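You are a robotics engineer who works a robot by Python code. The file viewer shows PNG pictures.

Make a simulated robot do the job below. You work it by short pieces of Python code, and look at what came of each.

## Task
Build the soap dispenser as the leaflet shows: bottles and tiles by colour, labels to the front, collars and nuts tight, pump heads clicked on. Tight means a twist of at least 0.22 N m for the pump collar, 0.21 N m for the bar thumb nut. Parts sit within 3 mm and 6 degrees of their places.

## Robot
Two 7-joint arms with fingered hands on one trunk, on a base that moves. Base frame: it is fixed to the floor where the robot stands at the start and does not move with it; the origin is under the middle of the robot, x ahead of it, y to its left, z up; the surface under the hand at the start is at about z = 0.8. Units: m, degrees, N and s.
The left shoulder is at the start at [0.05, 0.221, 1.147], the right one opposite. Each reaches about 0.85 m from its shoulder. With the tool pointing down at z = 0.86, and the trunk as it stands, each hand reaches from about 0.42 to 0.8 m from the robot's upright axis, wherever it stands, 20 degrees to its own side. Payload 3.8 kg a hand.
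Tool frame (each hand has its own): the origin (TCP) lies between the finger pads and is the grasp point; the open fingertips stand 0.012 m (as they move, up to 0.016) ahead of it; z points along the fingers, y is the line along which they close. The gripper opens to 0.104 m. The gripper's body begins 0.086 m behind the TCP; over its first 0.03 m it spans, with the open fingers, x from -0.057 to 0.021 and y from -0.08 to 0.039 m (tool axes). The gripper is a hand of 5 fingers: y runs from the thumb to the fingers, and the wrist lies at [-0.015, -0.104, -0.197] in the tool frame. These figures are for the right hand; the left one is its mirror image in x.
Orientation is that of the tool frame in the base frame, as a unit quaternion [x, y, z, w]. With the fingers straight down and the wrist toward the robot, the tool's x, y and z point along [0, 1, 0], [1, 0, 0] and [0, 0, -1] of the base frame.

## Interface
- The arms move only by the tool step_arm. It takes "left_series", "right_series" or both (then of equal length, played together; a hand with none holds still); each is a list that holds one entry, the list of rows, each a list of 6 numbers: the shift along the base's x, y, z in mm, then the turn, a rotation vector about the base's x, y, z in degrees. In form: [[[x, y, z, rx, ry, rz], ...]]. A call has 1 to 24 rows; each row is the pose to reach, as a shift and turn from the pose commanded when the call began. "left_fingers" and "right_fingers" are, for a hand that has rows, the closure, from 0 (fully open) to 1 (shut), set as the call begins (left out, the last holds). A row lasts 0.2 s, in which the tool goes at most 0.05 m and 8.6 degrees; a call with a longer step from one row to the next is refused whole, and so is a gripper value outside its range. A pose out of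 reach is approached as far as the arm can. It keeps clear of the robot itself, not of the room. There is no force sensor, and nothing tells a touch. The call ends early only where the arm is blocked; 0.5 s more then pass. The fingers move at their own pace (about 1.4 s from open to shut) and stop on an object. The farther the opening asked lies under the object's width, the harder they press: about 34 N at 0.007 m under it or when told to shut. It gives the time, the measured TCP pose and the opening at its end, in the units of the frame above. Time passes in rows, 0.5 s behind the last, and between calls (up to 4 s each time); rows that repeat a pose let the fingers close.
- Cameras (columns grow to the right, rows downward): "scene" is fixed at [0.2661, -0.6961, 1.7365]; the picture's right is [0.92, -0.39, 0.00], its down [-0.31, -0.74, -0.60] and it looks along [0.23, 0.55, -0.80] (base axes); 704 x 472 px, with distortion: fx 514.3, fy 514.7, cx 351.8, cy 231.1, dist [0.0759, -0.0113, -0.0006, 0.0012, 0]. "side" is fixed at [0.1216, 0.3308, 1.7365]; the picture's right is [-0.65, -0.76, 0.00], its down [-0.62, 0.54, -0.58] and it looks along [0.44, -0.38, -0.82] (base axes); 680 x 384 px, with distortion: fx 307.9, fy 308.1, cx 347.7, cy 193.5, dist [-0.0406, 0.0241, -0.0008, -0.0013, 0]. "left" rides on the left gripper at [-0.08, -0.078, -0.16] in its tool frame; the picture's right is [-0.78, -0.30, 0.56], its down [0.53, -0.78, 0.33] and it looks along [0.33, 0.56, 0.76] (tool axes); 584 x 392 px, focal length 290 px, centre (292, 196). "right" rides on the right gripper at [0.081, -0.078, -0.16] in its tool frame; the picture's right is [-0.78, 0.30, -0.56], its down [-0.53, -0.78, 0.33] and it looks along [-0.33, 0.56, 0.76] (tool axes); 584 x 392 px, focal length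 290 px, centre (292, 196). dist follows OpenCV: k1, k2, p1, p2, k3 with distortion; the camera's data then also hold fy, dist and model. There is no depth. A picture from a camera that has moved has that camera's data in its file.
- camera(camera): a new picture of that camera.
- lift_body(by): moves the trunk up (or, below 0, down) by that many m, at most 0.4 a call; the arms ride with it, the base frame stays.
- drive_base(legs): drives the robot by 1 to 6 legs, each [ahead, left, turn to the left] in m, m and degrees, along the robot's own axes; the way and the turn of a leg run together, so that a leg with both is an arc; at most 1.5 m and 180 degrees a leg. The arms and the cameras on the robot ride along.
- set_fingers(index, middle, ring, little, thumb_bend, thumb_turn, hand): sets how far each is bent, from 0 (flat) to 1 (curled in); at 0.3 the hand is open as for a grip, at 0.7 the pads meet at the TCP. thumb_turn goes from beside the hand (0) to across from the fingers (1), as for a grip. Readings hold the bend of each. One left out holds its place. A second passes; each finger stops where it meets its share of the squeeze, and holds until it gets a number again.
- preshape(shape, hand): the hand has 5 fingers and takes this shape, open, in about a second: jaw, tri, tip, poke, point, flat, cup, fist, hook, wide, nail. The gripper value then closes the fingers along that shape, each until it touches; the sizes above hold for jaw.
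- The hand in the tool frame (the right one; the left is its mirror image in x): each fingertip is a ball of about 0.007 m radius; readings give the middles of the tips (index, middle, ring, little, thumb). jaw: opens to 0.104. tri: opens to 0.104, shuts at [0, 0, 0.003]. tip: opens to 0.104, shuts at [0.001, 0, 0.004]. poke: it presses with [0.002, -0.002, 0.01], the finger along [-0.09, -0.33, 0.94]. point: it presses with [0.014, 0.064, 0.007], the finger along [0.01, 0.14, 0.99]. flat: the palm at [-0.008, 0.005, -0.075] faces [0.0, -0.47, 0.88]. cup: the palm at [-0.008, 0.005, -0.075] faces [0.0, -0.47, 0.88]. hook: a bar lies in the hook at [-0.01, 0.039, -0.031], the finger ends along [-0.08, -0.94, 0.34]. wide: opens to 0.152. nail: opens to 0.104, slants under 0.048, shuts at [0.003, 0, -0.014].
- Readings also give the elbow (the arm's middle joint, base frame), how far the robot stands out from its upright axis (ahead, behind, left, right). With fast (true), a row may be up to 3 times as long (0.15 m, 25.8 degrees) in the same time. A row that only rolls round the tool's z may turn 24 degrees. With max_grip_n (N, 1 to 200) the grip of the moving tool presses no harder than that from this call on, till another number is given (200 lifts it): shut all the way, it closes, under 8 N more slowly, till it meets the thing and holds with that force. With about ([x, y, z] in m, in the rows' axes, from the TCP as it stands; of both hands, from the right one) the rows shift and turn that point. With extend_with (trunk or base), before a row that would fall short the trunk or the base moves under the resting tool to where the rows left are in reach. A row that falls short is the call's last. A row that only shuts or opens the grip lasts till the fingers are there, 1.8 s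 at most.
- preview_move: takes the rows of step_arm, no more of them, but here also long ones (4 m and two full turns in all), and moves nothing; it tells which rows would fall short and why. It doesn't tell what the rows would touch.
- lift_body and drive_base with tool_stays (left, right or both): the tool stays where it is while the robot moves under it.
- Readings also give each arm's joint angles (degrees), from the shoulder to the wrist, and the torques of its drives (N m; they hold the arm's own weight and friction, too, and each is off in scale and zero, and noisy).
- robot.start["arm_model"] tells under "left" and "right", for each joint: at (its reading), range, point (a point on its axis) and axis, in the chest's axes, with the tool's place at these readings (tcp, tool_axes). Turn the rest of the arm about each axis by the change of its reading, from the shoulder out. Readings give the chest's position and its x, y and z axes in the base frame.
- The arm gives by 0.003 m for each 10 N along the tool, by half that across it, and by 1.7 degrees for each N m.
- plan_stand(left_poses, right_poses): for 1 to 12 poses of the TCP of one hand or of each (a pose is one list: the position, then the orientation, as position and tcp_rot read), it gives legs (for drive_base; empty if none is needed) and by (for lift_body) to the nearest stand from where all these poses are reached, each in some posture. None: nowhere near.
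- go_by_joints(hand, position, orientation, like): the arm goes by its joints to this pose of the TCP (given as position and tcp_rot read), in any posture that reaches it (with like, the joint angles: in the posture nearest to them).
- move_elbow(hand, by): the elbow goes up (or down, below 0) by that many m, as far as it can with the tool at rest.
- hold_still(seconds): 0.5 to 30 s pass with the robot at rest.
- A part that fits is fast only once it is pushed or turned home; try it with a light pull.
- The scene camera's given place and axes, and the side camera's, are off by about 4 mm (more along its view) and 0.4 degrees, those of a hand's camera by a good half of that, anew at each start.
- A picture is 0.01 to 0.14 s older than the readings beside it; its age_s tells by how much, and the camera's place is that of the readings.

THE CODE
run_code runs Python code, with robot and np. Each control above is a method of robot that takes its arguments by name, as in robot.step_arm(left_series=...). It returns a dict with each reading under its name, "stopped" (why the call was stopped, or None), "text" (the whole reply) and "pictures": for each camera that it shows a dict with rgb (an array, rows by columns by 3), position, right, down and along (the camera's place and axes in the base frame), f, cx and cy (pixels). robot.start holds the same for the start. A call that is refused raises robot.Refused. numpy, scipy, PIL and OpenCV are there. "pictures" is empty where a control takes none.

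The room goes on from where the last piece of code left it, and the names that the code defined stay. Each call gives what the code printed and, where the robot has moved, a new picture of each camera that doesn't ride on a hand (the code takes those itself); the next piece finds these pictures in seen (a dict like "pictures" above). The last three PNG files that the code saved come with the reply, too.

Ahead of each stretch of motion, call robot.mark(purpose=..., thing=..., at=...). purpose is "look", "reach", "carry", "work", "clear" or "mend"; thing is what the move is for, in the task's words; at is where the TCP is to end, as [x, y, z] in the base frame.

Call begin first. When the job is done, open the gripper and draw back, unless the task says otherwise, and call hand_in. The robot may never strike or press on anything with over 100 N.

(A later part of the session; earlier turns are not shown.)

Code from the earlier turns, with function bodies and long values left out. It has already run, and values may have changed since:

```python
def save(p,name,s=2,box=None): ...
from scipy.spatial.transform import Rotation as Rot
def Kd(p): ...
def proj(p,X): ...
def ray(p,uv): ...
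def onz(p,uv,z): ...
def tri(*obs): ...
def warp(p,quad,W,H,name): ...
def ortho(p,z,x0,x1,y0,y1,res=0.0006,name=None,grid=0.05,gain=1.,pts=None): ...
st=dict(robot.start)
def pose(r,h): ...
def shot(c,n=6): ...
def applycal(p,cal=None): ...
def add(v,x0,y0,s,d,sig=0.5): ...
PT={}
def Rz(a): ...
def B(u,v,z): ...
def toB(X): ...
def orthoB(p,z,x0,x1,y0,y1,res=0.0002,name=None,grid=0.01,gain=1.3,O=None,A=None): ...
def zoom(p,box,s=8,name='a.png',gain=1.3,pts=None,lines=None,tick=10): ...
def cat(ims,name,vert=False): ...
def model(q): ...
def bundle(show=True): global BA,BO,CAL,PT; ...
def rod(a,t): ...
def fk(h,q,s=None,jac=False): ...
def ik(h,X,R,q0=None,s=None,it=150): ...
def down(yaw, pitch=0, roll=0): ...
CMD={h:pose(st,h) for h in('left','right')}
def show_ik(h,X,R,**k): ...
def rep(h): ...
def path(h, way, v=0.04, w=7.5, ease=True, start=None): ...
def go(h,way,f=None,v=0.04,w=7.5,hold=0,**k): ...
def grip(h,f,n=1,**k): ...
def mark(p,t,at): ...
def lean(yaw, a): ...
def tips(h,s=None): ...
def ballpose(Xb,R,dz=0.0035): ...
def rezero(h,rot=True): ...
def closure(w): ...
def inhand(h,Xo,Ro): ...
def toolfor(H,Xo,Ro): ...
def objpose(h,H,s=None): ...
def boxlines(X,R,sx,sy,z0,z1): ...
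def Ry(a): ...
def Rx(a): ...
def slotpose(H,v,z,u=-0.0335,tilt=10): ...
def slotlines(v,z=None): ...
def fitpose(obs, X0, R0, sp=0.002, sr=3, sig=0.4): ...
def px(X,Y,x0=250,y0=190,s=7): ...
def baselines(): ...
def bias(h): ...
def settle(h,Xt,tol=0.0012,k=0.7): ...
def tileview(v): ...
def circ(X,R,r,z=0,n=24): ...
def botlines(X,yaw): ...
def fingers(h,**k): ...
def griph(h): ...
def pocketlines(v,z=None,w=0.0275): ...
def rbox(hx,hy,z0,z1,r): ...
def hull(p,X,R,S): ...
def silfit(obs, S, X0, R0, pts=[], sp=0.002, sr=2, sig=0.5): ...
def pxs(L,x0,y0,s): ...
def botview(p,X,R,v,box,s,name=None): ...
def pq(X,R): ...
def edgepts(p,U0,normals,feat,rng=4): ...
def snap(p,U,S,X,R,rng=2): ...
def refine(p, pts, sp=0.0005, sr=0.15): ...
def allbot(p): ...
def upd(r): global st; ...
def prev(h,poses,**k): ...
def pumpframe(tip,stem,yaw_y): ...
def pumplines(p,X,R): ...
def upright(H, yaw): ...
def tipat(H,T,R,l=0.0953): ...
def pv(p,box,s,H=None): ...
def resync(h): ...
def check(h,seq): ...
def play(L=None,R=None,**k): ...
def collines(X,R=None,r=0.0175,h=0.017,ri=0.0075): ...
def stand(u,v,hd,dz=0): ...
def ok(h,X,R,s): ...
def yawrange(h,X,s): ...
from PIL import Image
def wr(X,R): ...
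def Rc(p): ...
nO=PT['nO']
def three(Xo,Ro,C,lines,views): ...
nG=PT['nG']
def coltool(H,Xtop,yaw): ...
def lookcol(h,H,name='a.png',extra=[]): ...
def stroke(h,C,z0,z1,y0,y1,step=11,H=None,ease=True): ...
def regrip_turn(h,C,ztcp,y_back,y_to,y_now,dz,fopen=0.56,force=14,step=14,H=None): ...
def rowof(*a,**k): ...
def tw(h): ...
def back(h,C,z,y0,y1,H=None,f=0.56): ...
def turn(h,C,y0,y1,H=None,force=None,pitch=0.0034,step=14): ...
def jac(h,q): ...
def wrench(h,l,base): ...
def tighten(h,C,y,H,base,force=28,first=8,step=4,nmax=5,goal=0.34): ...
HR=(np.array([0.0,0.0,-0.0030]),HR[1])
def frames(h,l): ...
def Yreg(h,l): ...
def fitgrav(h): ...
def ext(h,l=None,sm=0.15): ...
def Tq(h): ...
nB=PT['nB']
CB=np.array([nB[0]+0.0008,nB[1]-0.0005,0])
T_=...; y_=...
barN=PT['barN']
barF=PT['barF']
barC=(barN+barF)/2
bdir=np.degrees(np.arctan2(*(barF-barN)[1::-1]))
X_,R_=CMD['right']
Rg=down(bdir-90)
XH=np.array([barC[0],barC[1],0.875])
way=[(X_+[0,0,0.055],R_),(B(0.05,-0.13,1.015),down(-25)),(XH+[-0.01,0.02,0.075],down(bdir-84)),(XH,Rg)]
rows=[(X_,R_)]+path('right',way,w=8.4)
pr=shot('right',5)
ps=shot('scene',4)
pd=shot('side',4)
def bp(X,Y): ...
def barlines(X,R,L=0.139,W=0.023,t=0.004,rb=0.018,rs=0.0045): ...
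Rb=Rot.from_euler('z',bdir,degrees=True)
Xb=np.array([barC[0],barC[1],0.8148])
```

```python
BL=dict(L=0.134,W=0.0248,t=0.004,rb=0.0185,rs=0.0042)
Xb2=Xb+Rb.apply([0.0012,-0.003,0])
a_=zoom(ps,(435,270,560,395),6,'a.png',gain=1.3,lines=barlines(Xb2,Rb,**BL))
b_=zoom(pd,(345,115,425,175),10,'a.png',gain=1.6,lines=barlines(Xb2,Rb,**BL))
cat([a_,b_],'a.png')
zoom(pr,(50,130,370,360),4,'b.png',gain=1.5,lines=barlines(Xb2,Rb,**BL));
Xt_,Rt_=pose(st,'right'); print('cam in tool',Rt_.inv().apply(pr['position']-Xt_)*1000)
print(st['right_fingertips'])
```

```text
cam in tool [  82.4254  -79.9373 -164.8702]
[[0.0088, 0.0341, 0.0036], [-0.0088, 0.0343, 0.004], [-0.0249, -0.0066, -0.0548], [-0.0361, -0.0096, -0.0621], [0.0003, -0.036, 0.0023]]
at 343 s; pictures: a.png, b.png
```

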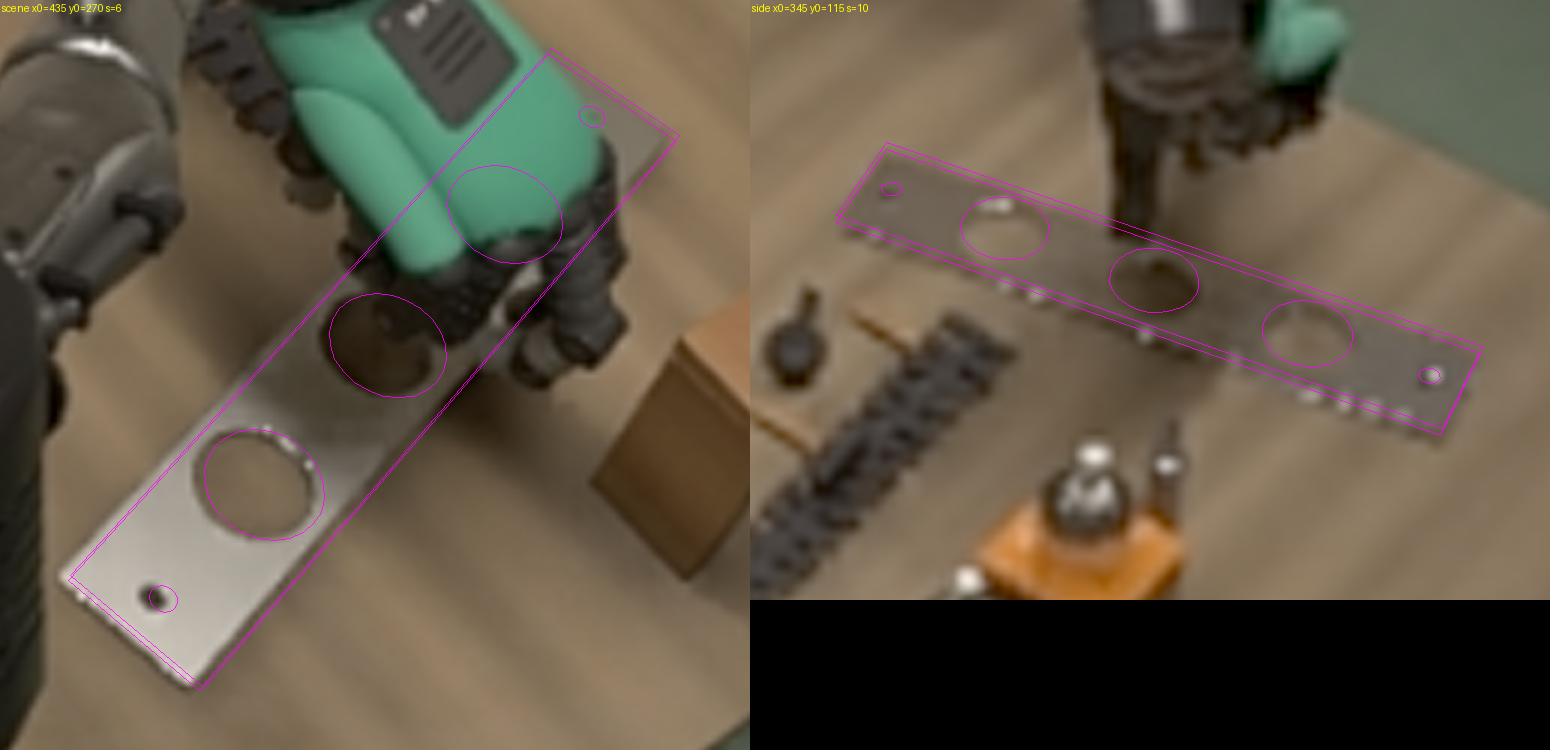

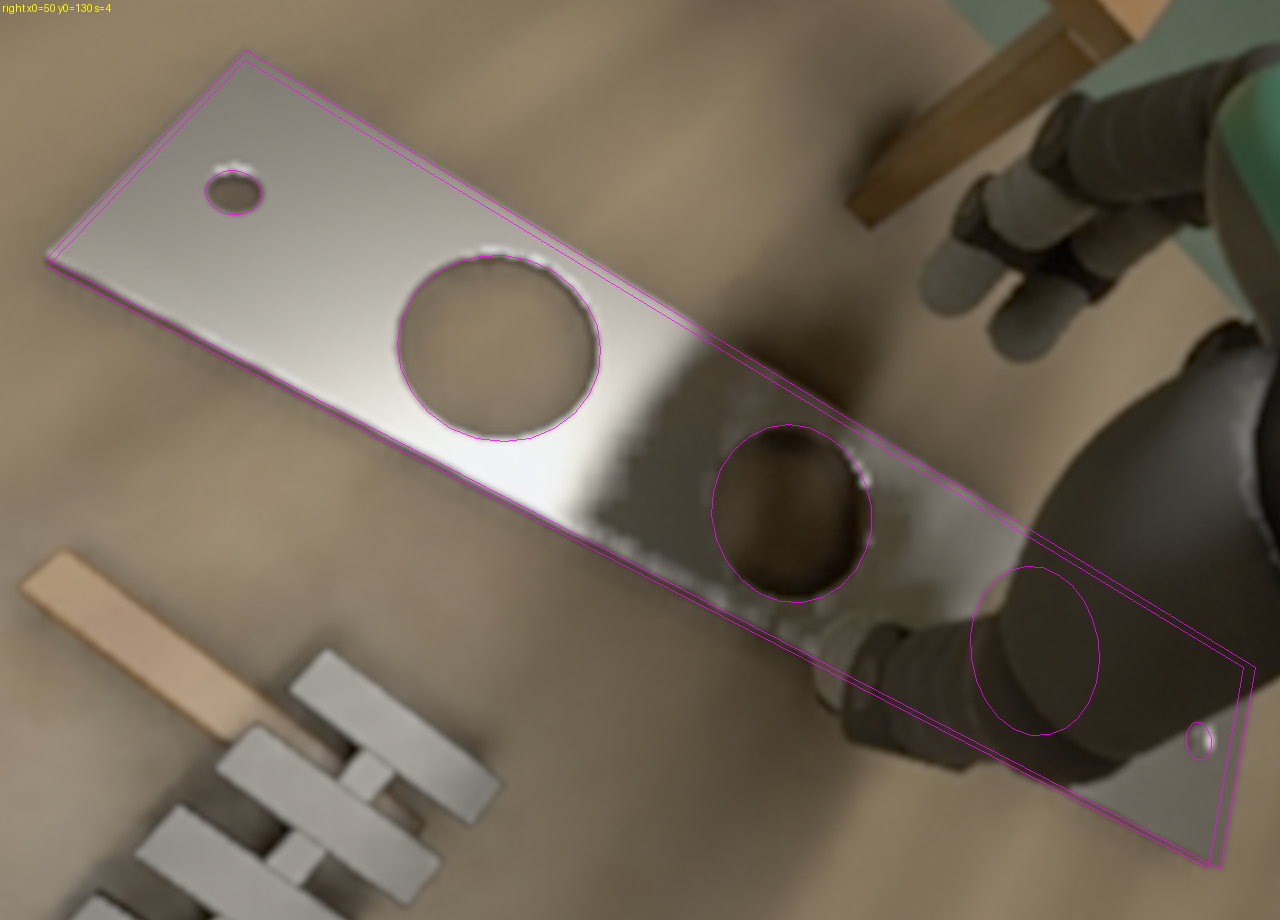

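```python
Xg=Xb+Rb.apply([0.0008,-0.002,0])
go('right',[(np.array([Xg[0],Xg[1],0.828]),Rg),(np.array([Xg[0],Xg[1],0.8200]),Rg)],f=0.41,v=0.014)
print(ext('right')[0], st['right_fingertips'])
pr=shot('right',4)
zoom(pr,(200,180,340,310),8,'a.png',gain=2.5,lines=barlines(Xb2,Rb,**BL));
```

```text
right t 344.8 B [ 107.4 -282.4  821.4] err [-0.  -0.1  1.4] [-0.1 -0.1 -0.3] open 0.0605 q [108.2, 45.2, -123.0, 84.2, 65.8, -82.3, 122.9] tq [10.06, -0.51, 7.24, -0.97, -0.21, -0.17, 0.24]
[-0.36  0.24 -1.32  0.01  0.   -0.06] [[0.009, 0.0366, 0.0049], [-0.0096, 0.0376, 0.0045], [-0.0249, -0.0066, -0.0548], [-0.0361, -0.0096, -0.0621], [-0.0004, -0.0378, 0.0033]]
at 345 s; pictures: scene, side, a.png
```

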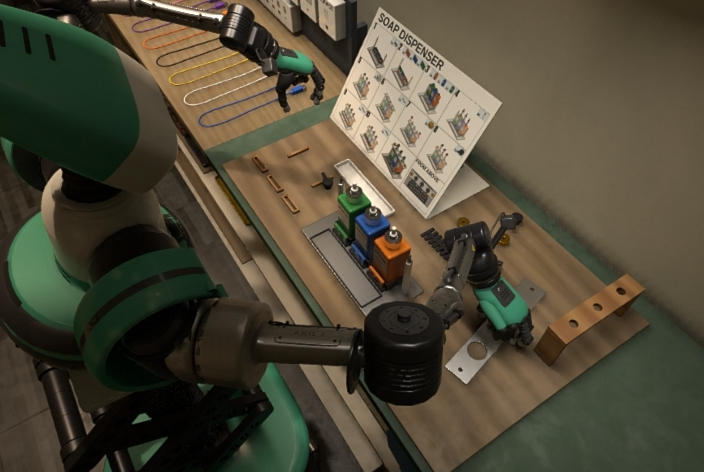

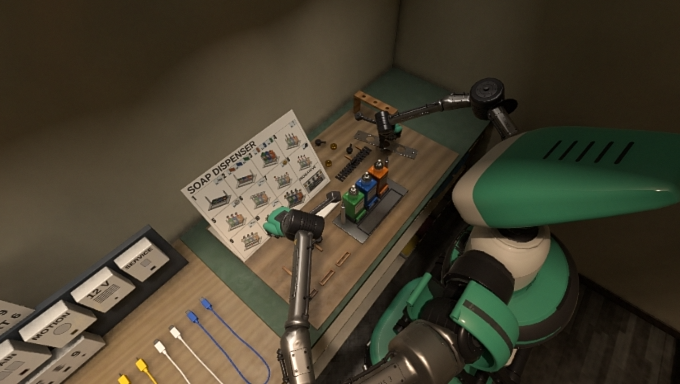

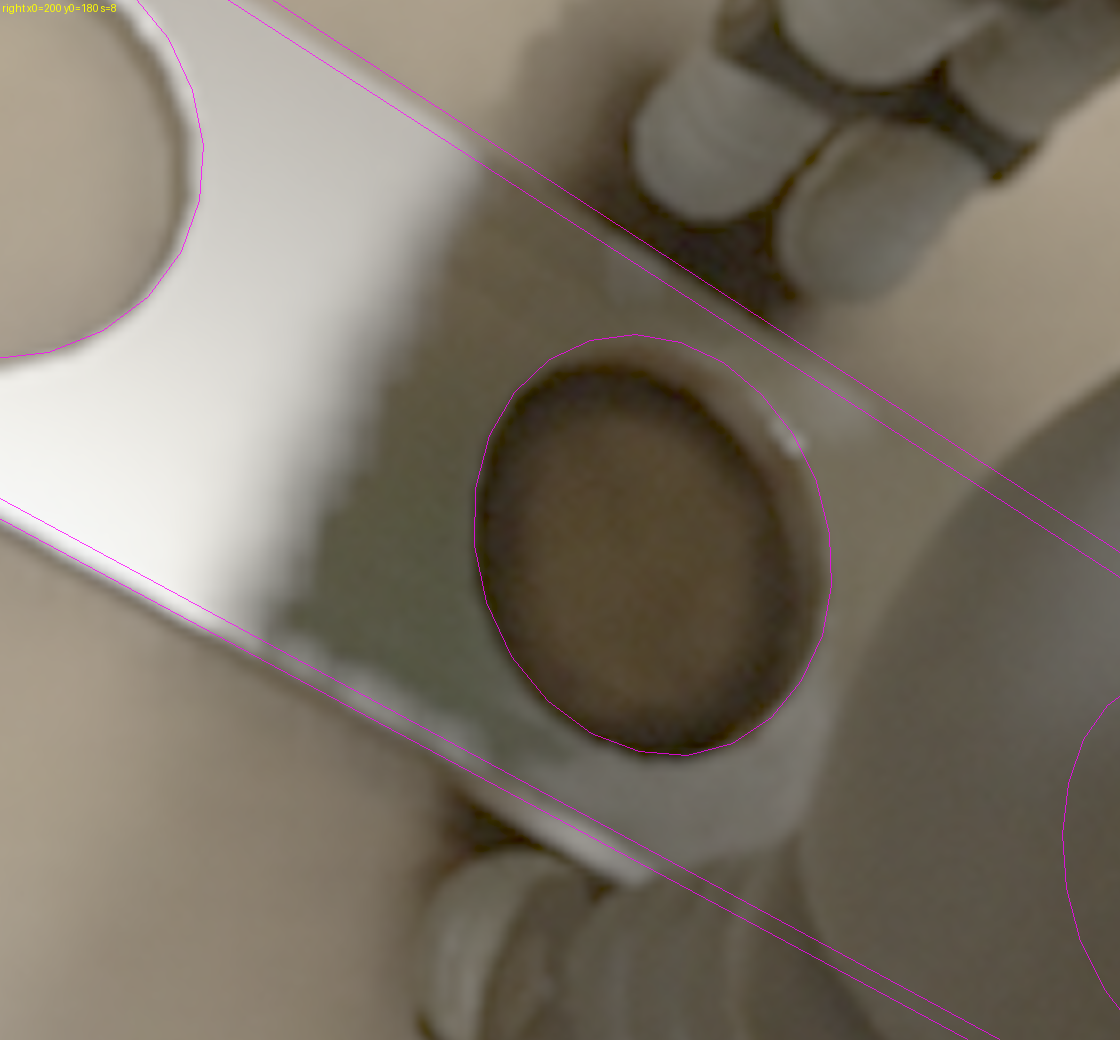

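```python
X_,R_=CMD['right']
go('right',[(X_+[0,0.0004,-0.0026],R_)],v=0.003)
print(ext('right')[0])
grip('right',1.0,max_grip_n=14)
print(ext('right')[0], st['right_fingertips'])
p1=shot('right',3)
if 0.040<st['right_opening']<0.056:
    X_,R_=CMD['right']
    mark('carry','bar onto the posts',B(0,0,0.937))
    go('right',[(X_+[0,0,0.018],R_)],v=0.006)
    print(ext('right')[0], st['right_fingertips'])
pr=shot('right',4); ps=shot('scene',4); pd=shot('side',4)
cat([zoom(p_,(215,185,340,310),6,'a.png',gain=2.5) for p_ in (p1,pr)],'a.png')
a_=zoom(ps,(435,270,560,395),6,'b.png',gain=1.3,lines=barlines(Xb,Rb,**BL))
b_=zoom(pd,(345,115,425,175),10,'b.png',gain=1.6,lines=barlines(Xb,Rb,**BL))
cat([a_,b_],'b.png')
```

```text
right t 345.4 B [ 107.5 -282.2  821.2] err [-0.  -0.3  3.8] [-0.1 -0.2 -0.3] open 0.0609 q [108.0, 45.1, -123.0, 84.0, 65.8, -82.3, 122.8] tq [9.03, 0.22, 6.13, 0.2, 0.09, 0.23, 0.15]
[-0.83  0.24 -4.51  0.15 -0.12  0.13]
right t 346.1 B [ 109.3 -282.2  821.5] err [1.8 0.1 4.1] [-0.1 -0.2 -0.3] open 0.0518 q [108.0, 45.1, -122.9, 84.1, 65.8, -82.2, 122.9] tq [8.7, 0.31, 5.95, -0.19, 0.04, 0.17, 0.15]
[-0.3  -0.24 -5.29  0.11 -0.08  0.1 ] [[0.0092, 0.0309, 0.0033], [-0.0093, 0.0321, 0.0032], [-0.0249, -0.0066, -0.0548], [-0.0361, -0.0096, -0.0621], [0.0005, -0.0345, 0.0035]]
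right t 347.6 B [ 107.5 -282.   835.9] err [-0.  -0.1  0.5] [-0.1 -0.1 -0.3] open 0.0232 q [110.9, 45.6, -124.0, 85.3, 67.3, -83.3, 122.1] tq [11.18, -0.18, 8.06, -1.65, -0.35, -0.32, 0.21]
[-0.73 -0.28  1.9   0.16  0.08 -0.02] [[0.0086, 0.0179, 0.0039], [-0.009, 0.0177, 0.0042], [-0.0249, -0.0066, -0.0548], [-0.0352, -0.0076, -0.0608], [0.0006, -0.0195, 0.0033]]
at 348 s; pictures: scene, side, a.png, b.png
```

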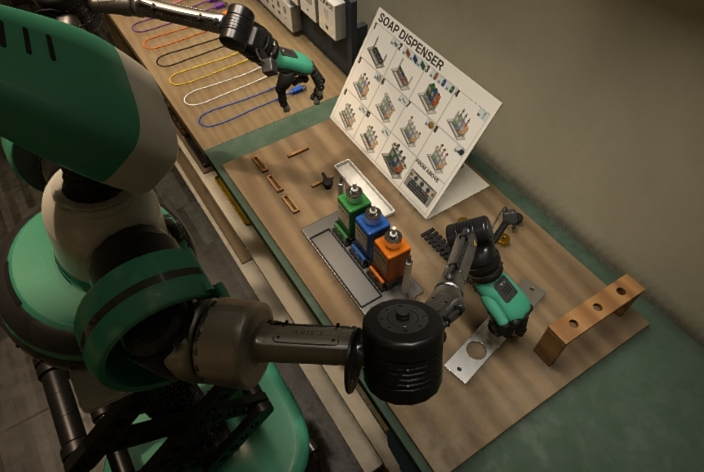

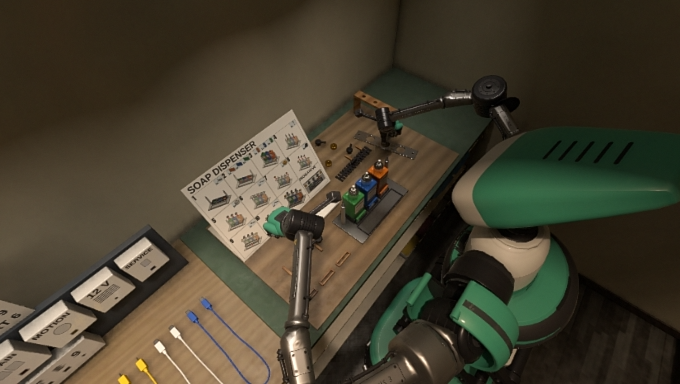

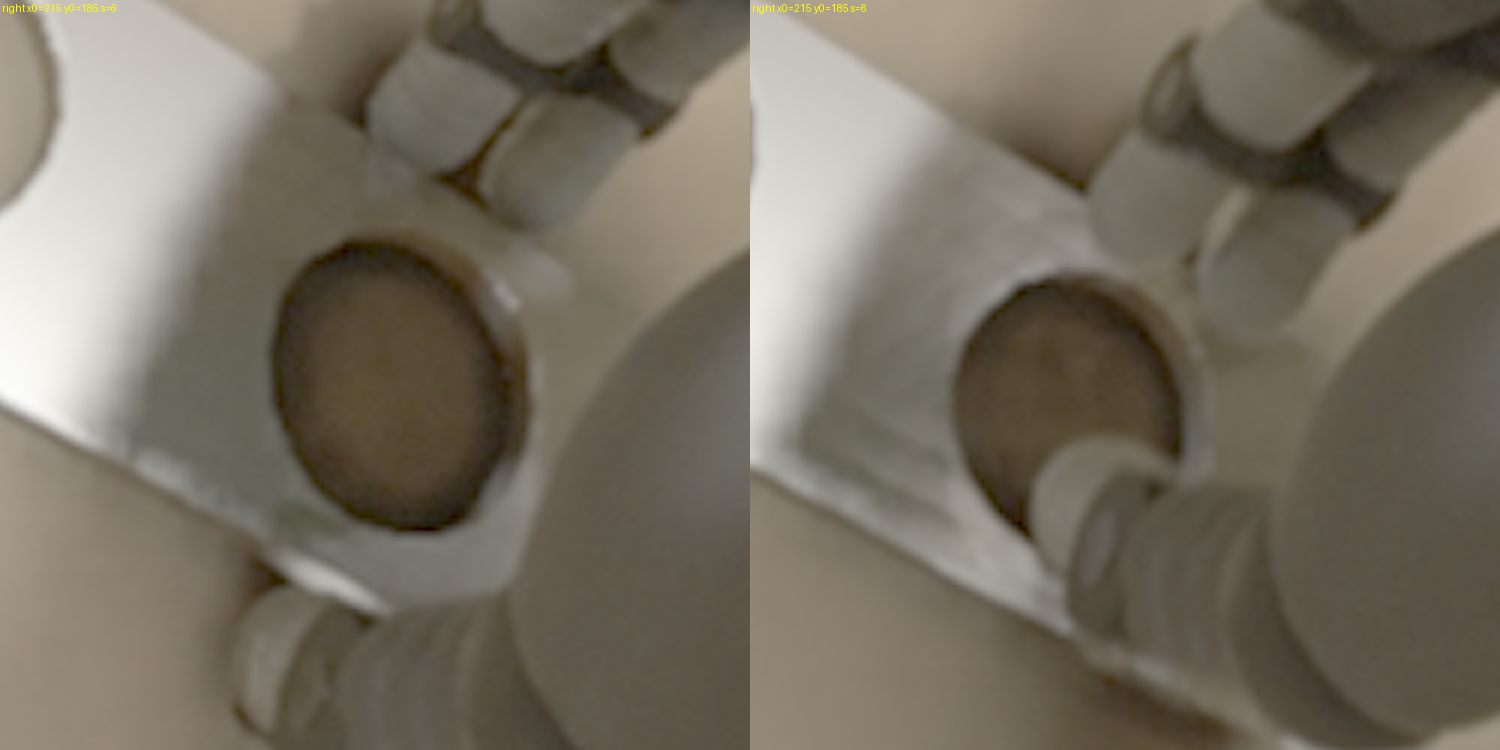

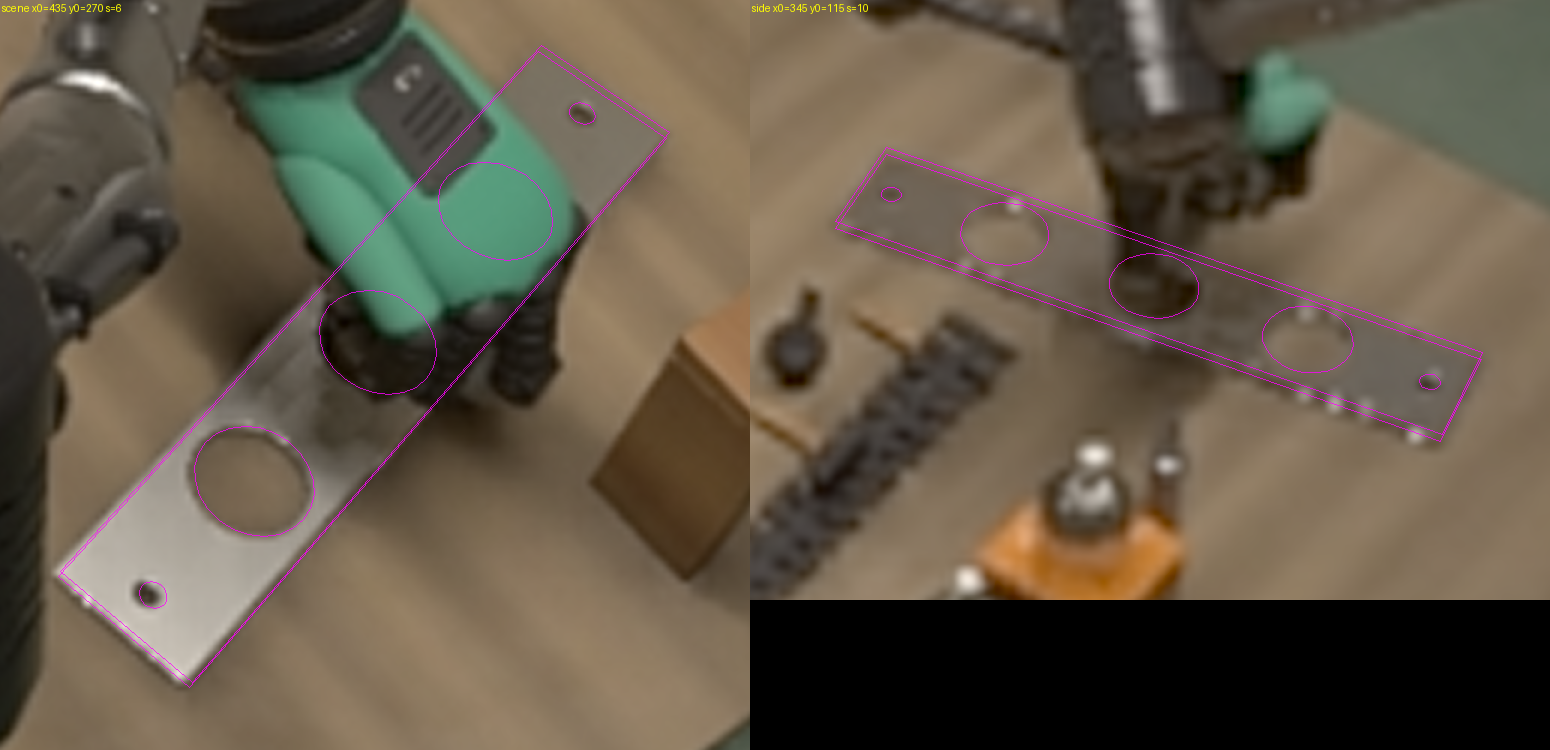

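```python
mark('mend','grip the bar again',[Xg[0],Xg[1],0.821])
X_,R_=CMD['right']
Xg2=np.array([Xg[0]-0.0002,Xg[1]+0.0008,0.8195])
rows=[(X_,R_)]+path('right',[(Xg2,R_)],v=0.008)
play(R=rows,rf=0.43)
print(ext('right')[0], st['right_fingertips'])
play(R=[(Xg2,R_)]*7,rf=1.0,max_grip_n=9)
print(ext('right')[0], st['right_fingertips'])
p1=shot('right',4)
zoom(p1,(215,185,340,310),8,'a.png',gain=2.5);
```

```text
right t 349.9 B [ 108.2 -279.8  820.9] err [0.5 1.8 1.4] [-0.1 -0.1 -0.3] open 0.0571 q [108.9, 44.7, -123.9, 84.1, 66.5, -82.0, 123.0] tq [10.74, -0.49, 7.42, -0.75, -0.23, -0.34, 0.25]
[-1.54  0.29  0.63  0.02 -0.07 -0.05] [[0.0092, 0.0365, 0.0038], [-0.0085, 0.0363, 0.004], [-0.0249, -0.0066, -0.0548], [-0.0352, -0.0076, -0.0608], [-0.0001, -0.0371, 0.0024]]
right t 351.6 B [ 107.8 -279.6  820.8] err [0.1 1.9 1.3] [-0.1 -0.1 -0.3] open 0.0455 q [108.8, 44.8, -123.9, 84.1, 66.5, -82.0, 123.0] tq [10.28, -0.42, 7.03, -1.07, -0.23, -0.2, 0.2]
[-0.61 -0.15 -0.9   0.06 -0.    0.  ] [[0.0091, 0.0293, 0.004], [-0.008, 0.0293, 0.0025], [-0.0241, -0.0075, -0.0604], [-0.0368, -0.0072, -0.0658], [0.0013, -0.0311, 0.0024]]
at 352 s; pictures: scene, side, a.png
```

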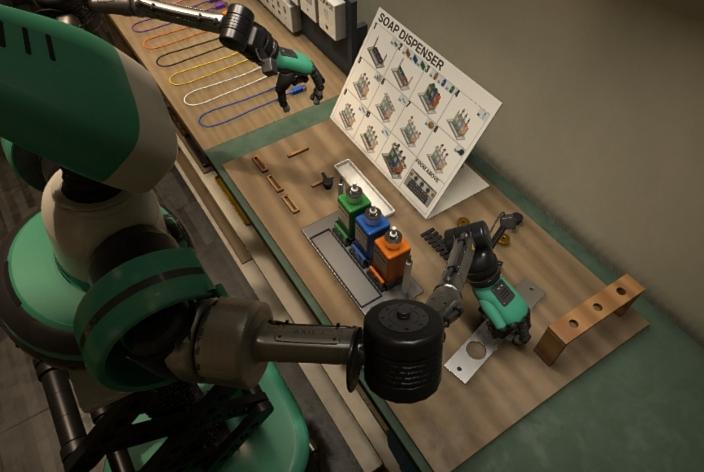

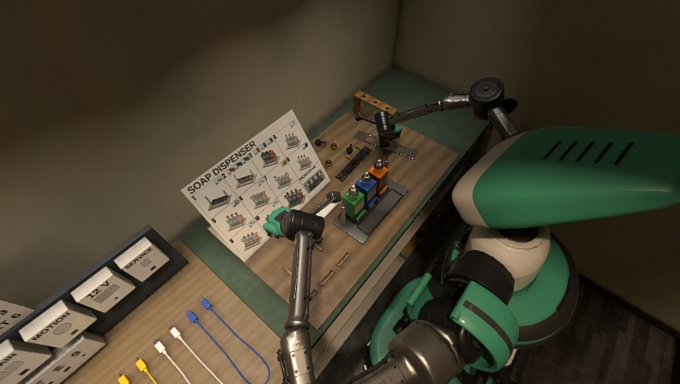

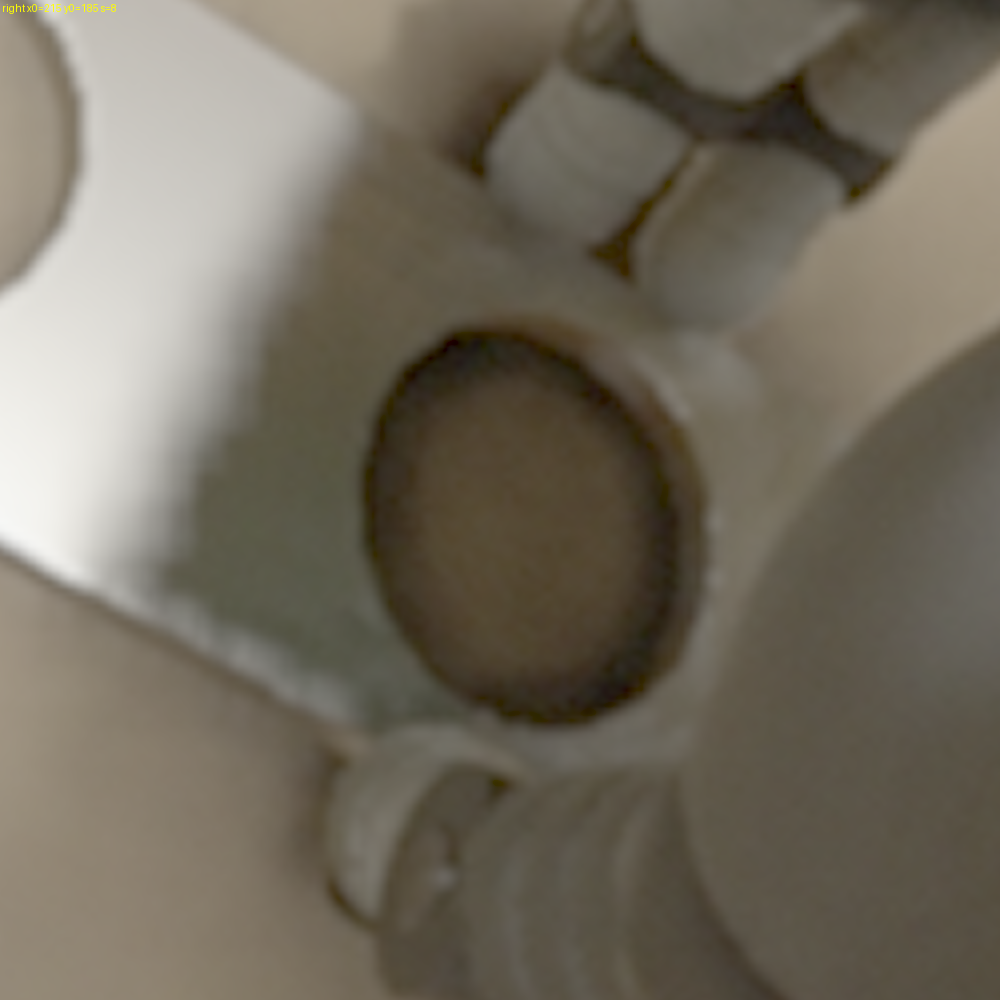

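```python
X_,R_=CMD['right']
mark('carry','bar onto the posts',B(0,0,0.937))
go('right',[(X_+[0,0,0.014],R_)],v=0.005)
print(ext('right')[0], st['right_fingertips'])
pr=shot('right',4); ps=shot('scene',4); pd=shot('side',4)
cat([zoom(p_,(215,185,340,310),6,'a.png',gain=2.5) for p_ in (p1,pr)],'a.png')
dz_=pose(st,'right')[0][2]-0.8208
a_=zoom(ps,(435,270,560,395),6,'b.png',gain=1.3,lines=barlines(Xb+[0,0,dz_],Rb,**BL))
b_=zoom(pd,(345,115,425,175),10,'b.png',gain=1.6,lines=barlines(Xb+[0,0,dz_],Rb,**BL))
cat([a_,b_],'b.png')
```

```text
right t 353.1 B [ 107.4 -282.1  834. ] err [ 0.1 -0.6  0.5] [-0.1 -0.1 -0.3] open 0.0202 q [110.1, 45.7, -123.3, 85.4, 66.7, -83.4, 122.3] tq [11.41, -0.39, 8.29, -1.91, -0.32, -0.39, 0.14]
[-0.81 -0.31  2.76  0.2   0.19 -0.01] [[0.0086, 0.0168, 0.004], [-0.0084, 0.0171, 0.0044], [-0.025, -0.0068, -0.0551], [-0.0358, -0.0076, -0.0613], [-0.0001, -0.0181, 0.0032]]
at 354 s; pictures: scene, side, a.png, b.png
```

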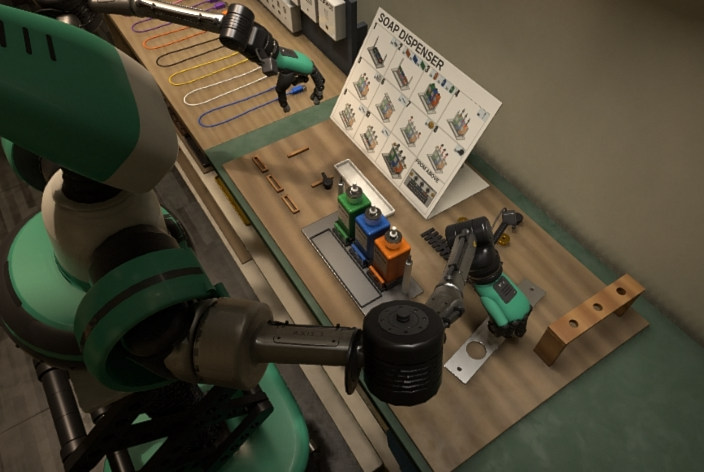

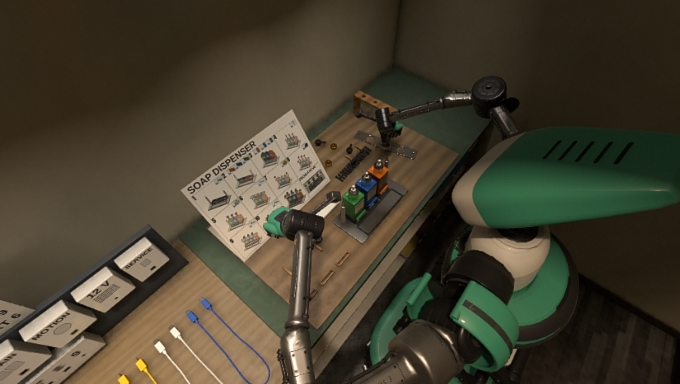

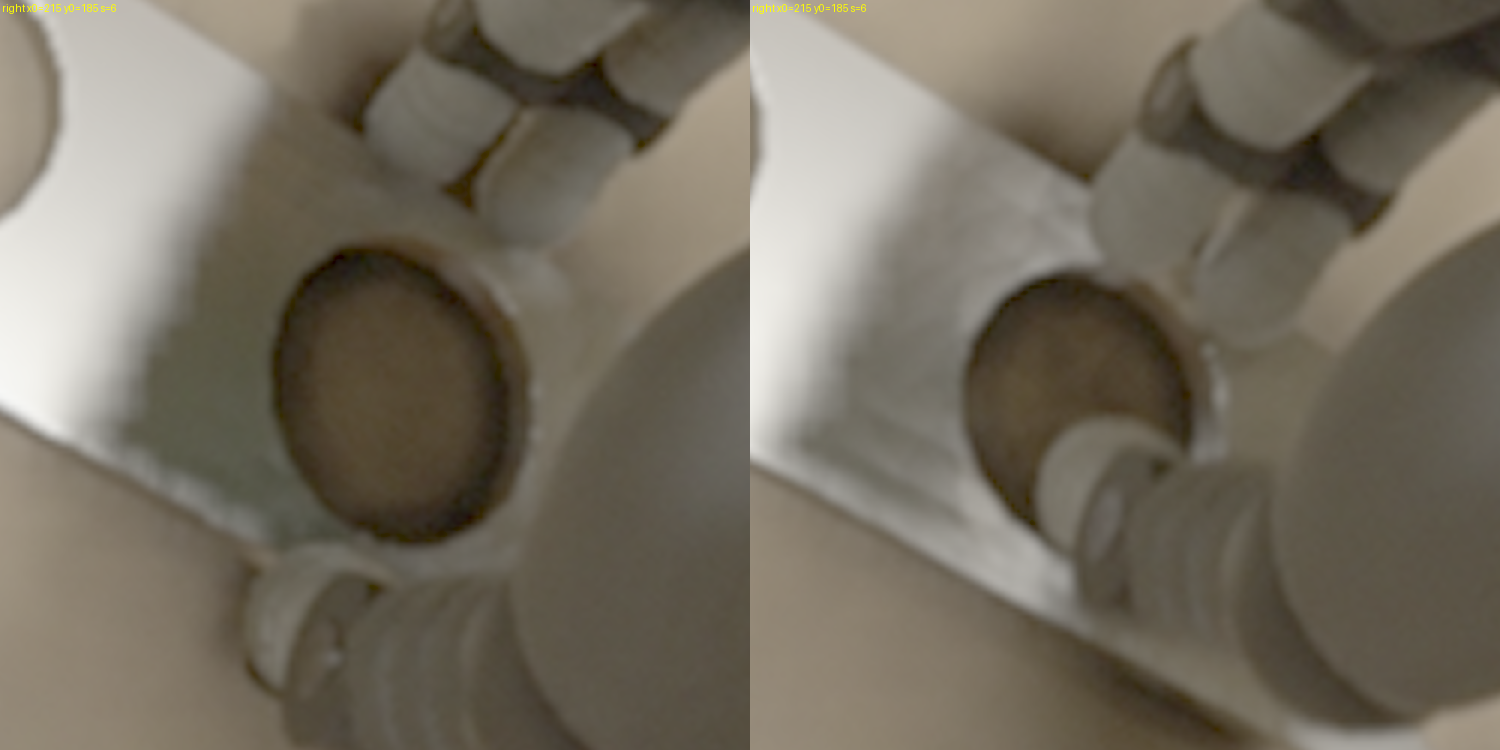

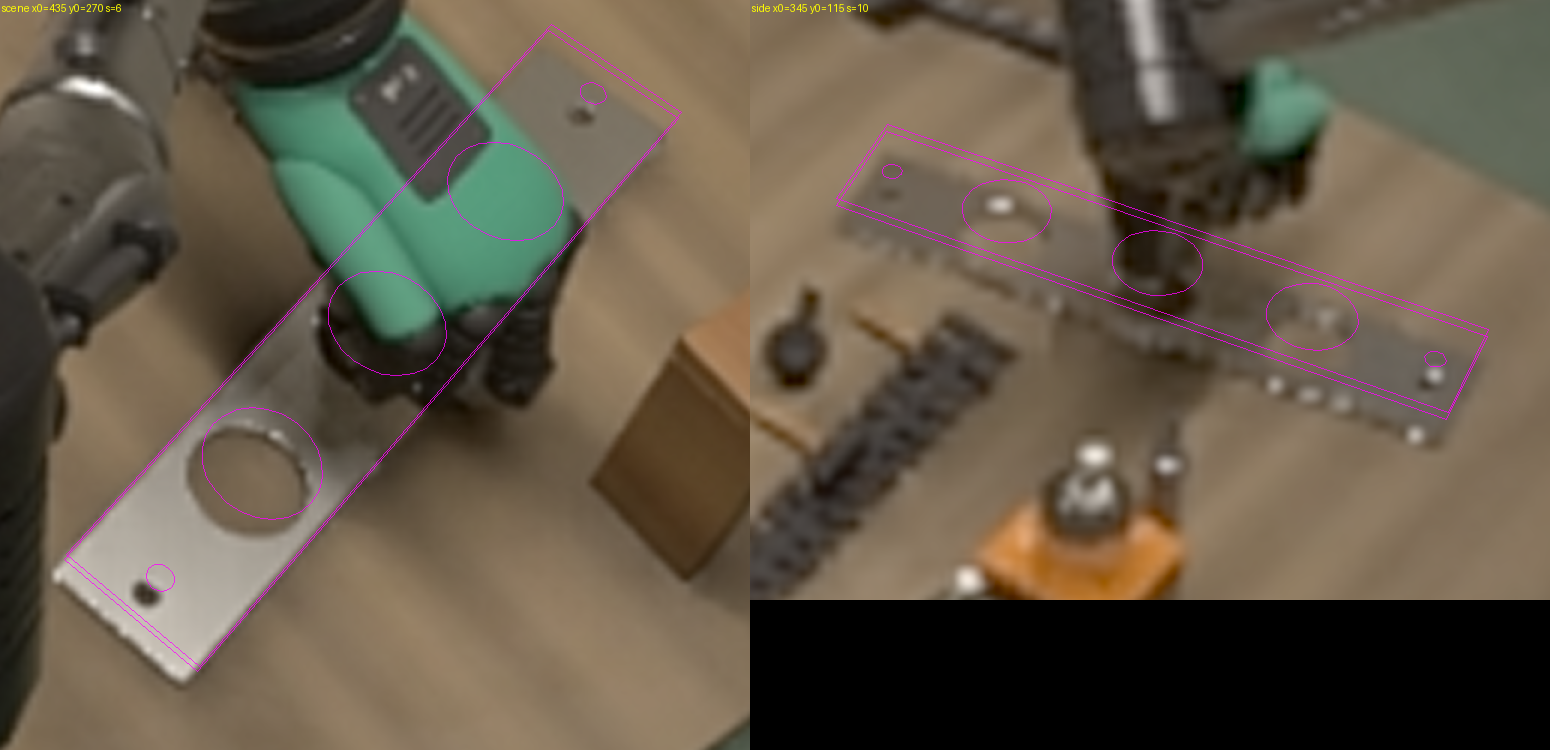

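```python
Image.fromarray(np.clip(pr['rgb']*1.3,0,255).astype(np.uint8)).resize((1460,980),Image.LANCZOS).save('b.png')
rk=lambda u0,u1,v0,v1,z:np.array([B(u0,v0,z),B(u1,v0,z),B(u1,v1,z),B(u0,v1,z),B(u0,v0,z)])
zoom(ps,(520,262,660,375),8,'a.png',gain=1.3,lines=[rk(0.141,0.321,-0.352,-0.388,0.908),rk(0.141,0.321,-0.352,-0.388,0.81)]);
```

```text
at 354 s; pictures: b.png, a.png
```

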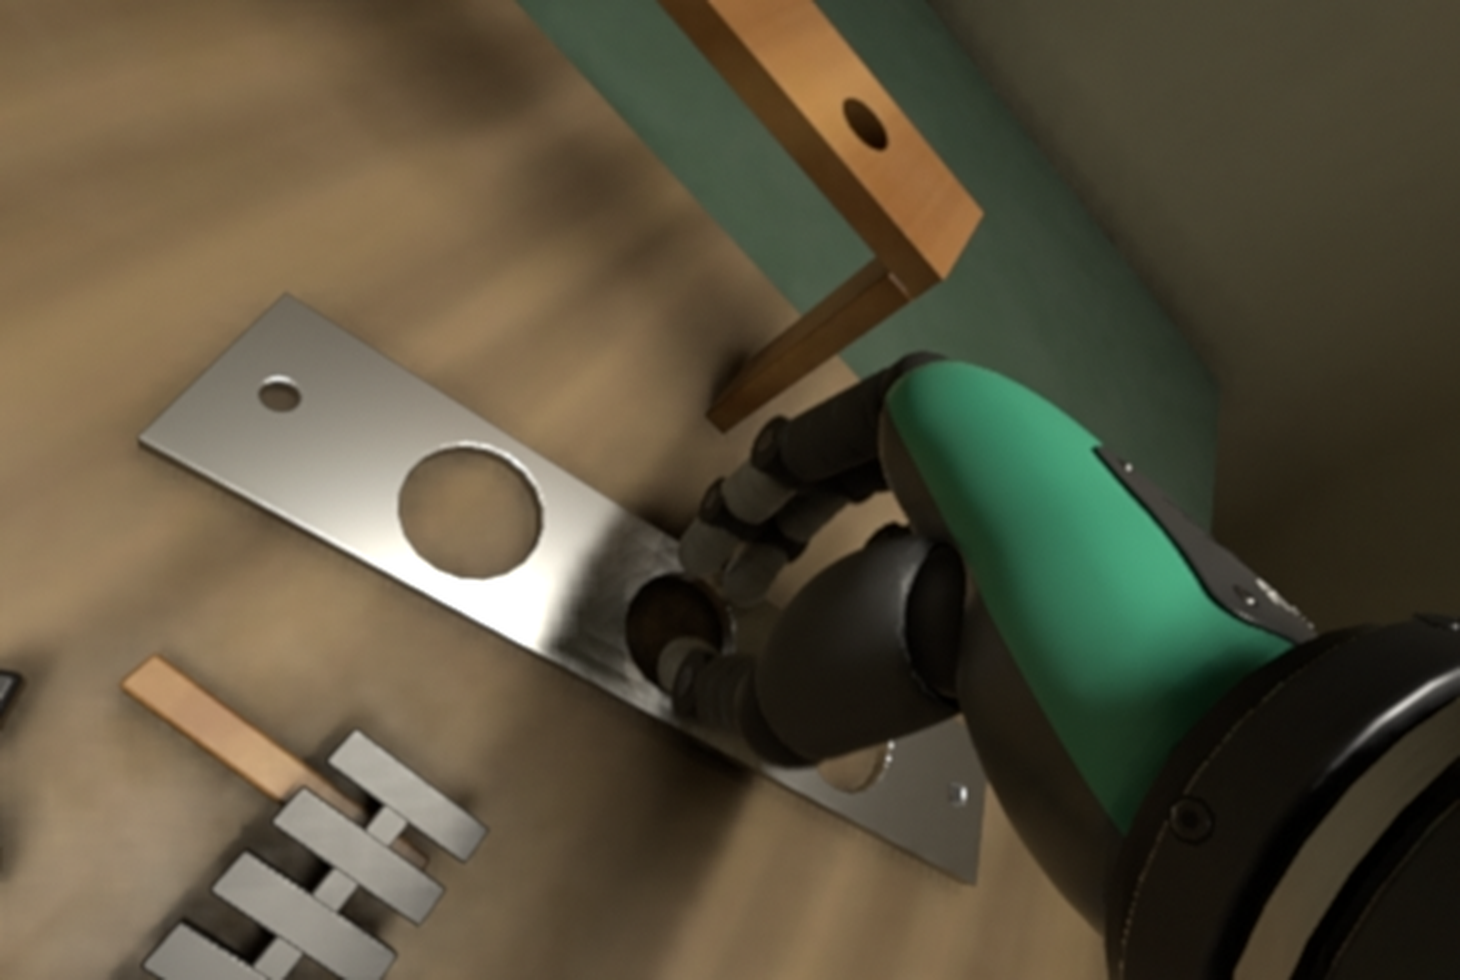

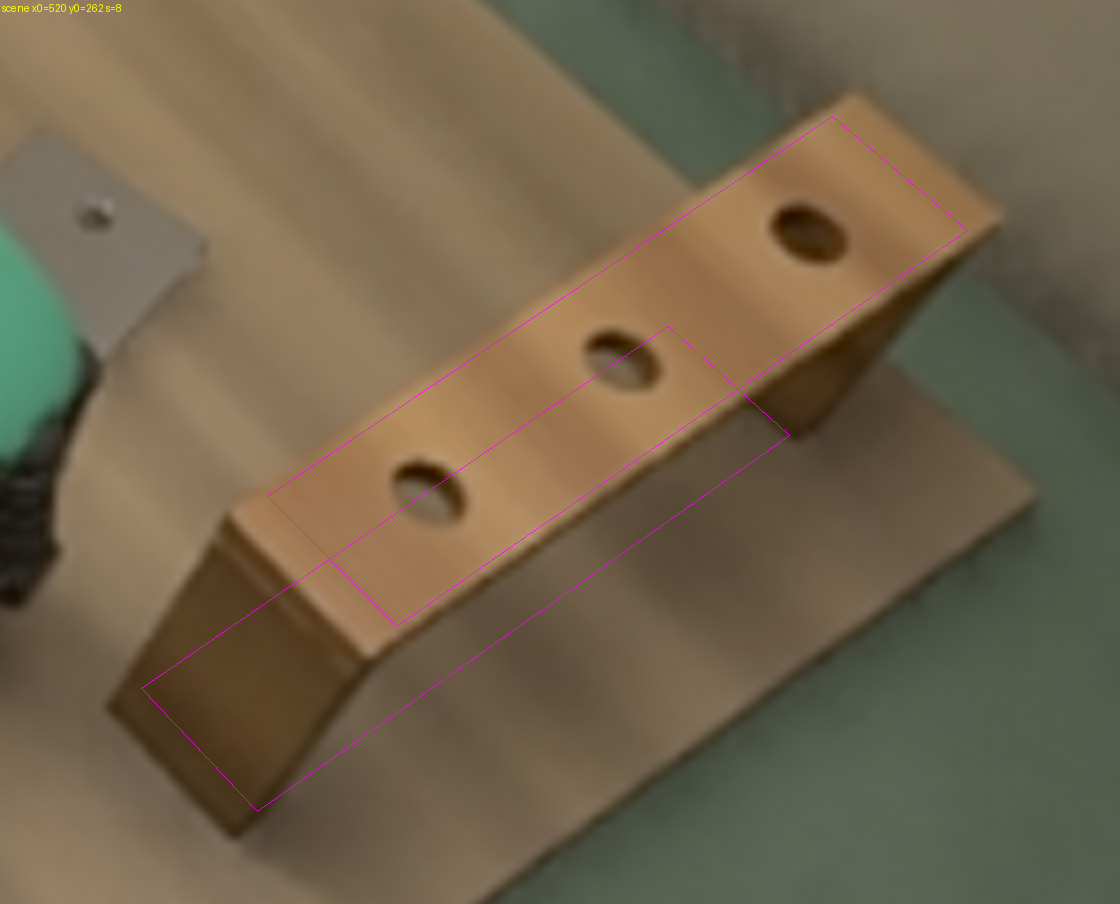

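```python
mark('mend','nail pinch on the bar',[Xg[0],Xg[1],0.81])
X_,R_=CMD['right']
go('right',[(X_+(B(-0.006,0.009,0)-B(0,0,0))+[0,0,0.002],R_)],v=0.01)
r=robot.preshape(shape='nail',hand='right'); upd(r); print(st['right_fingertips'],st['right_opening'])
XN=np.array([Xg[0]-0.0002,Xg[1]+0.0008,0.833])
play(R=[CMD['right']]+path('right',[(XN,R_)],v=0.006),rf=0.44)
print(st['right_fingertips'],st['right_bend'])
pr=shot('right',4); ps=shot('scene',3); pd=shot('side',3)
zoom(pr,(215,150,380,320),6,'a.png',gain=2.5);
```

```text
right t 354.4 B [ 100.9 -274.1  835.3] err [-0.2 -1.7 -0.2] [-0.1 -0.1 -0.3] open 0.0 q [110.5, 46.1, -123.1, 87.6, 66.5, -84.6, 123.7] tq [11.21, -0.53, 8.27, -1.71, -0.28, -0.36, 0.16]
[[0.0023, 0.0533, 0.0038], [-0.0085, -0.0041, -0.0464], [-0.0244, -0.0087, -0.0575], [-0.0367, -0.009, -0.0632], [0.0002, -0.0549, 0.0025]] 0.0954
right t 357.1 B [ 106.7 -282.   832.6] err [-0.6 -0.6 -0.4] [-0.1 -0.1 -0.3] open 0.0585 q [109.9, 46.0, -122.9, 85.5, 66.4, -83.6, 122.2] tq [10.79, 0.11, 7.96, -1.53, -0.39, -0.24, 0.17]
[[-0.0006, 0.0357, -0.0064], [-0.0084, -0.0043, -0.0468], [-0.0249, -0.0071, -0.0553], [-0.0373, -0.0082, -0.0629], [0.0001, -0.0363, -0.0069]] [0.51, 0.93, 0.95, 0.96, 0.38, 1.0]
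at 357 s; pictures: scene, side, a.png
```

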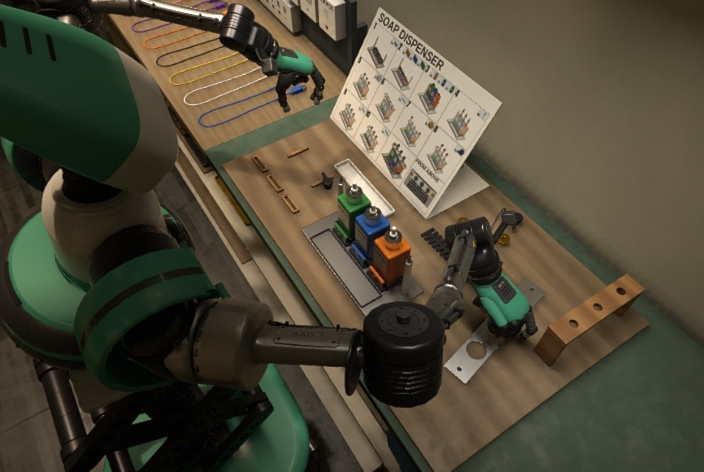

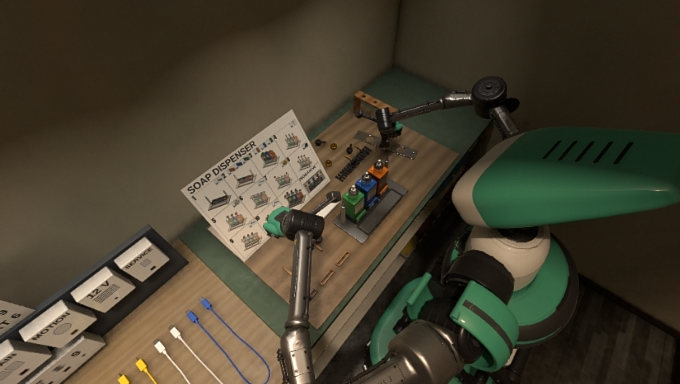

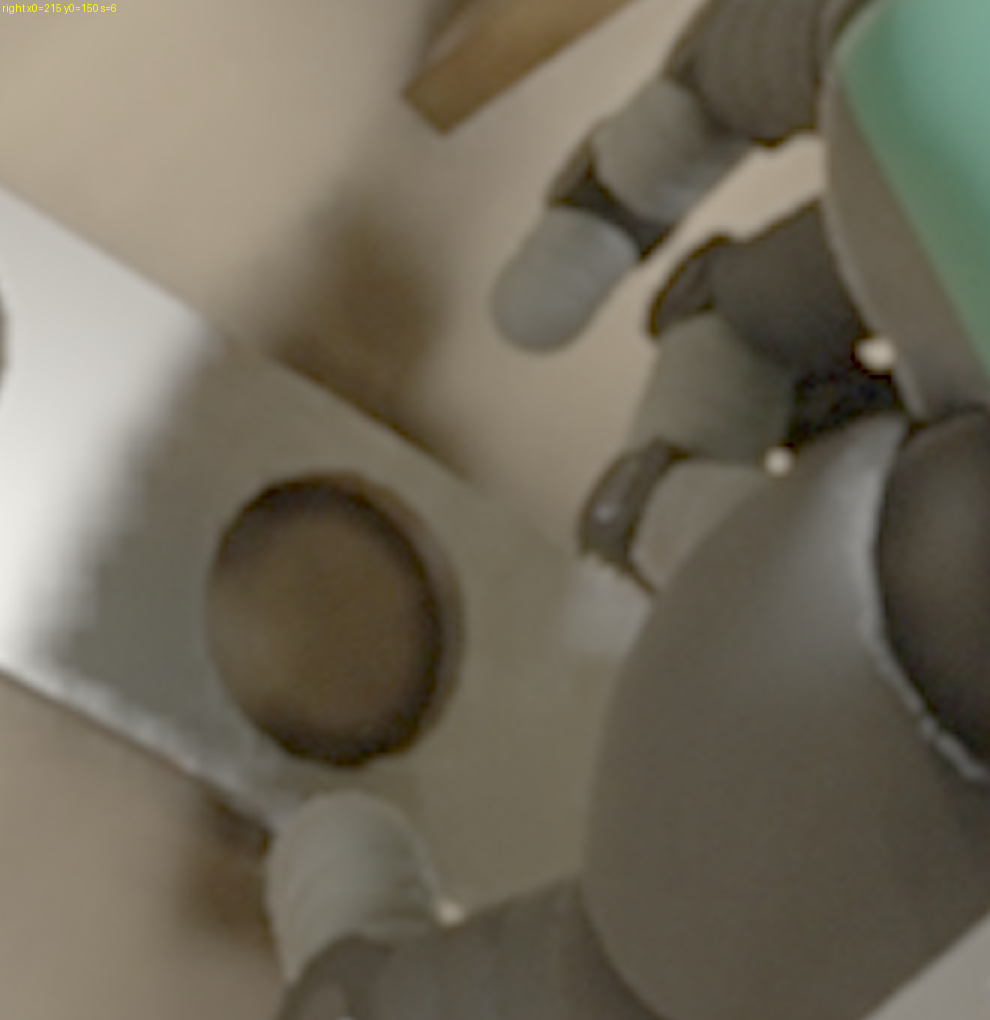

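```python
Ch=onz(pr,px(335,619,215,150,6),0.8145)
Xt_,Rt_=pose(st,'right')
print('hole in tool',Rt_.inv().apply(Ch-Xt_)*1000,'cam in tool',Rt_.inv().apply(pr['position']-Xt_)*1000)
print((Ch-Xb)*1000,(XN-Xb)*1000)
zoom(pr,(50,110,400,360),4,'b.png',gain=1.5,lines=barlines(Ch,Rb,**BL));
```

```text
hole in tool [ 1.1437 -0.2337 18.1013] cam in tool [  82.4075  -80.1268 -166.02  ]
[ 1.6862 -0.691  -0.3   ] [ 1.3148 -0.7315 18.2   ]
at 357 s; pictures: b.png
```

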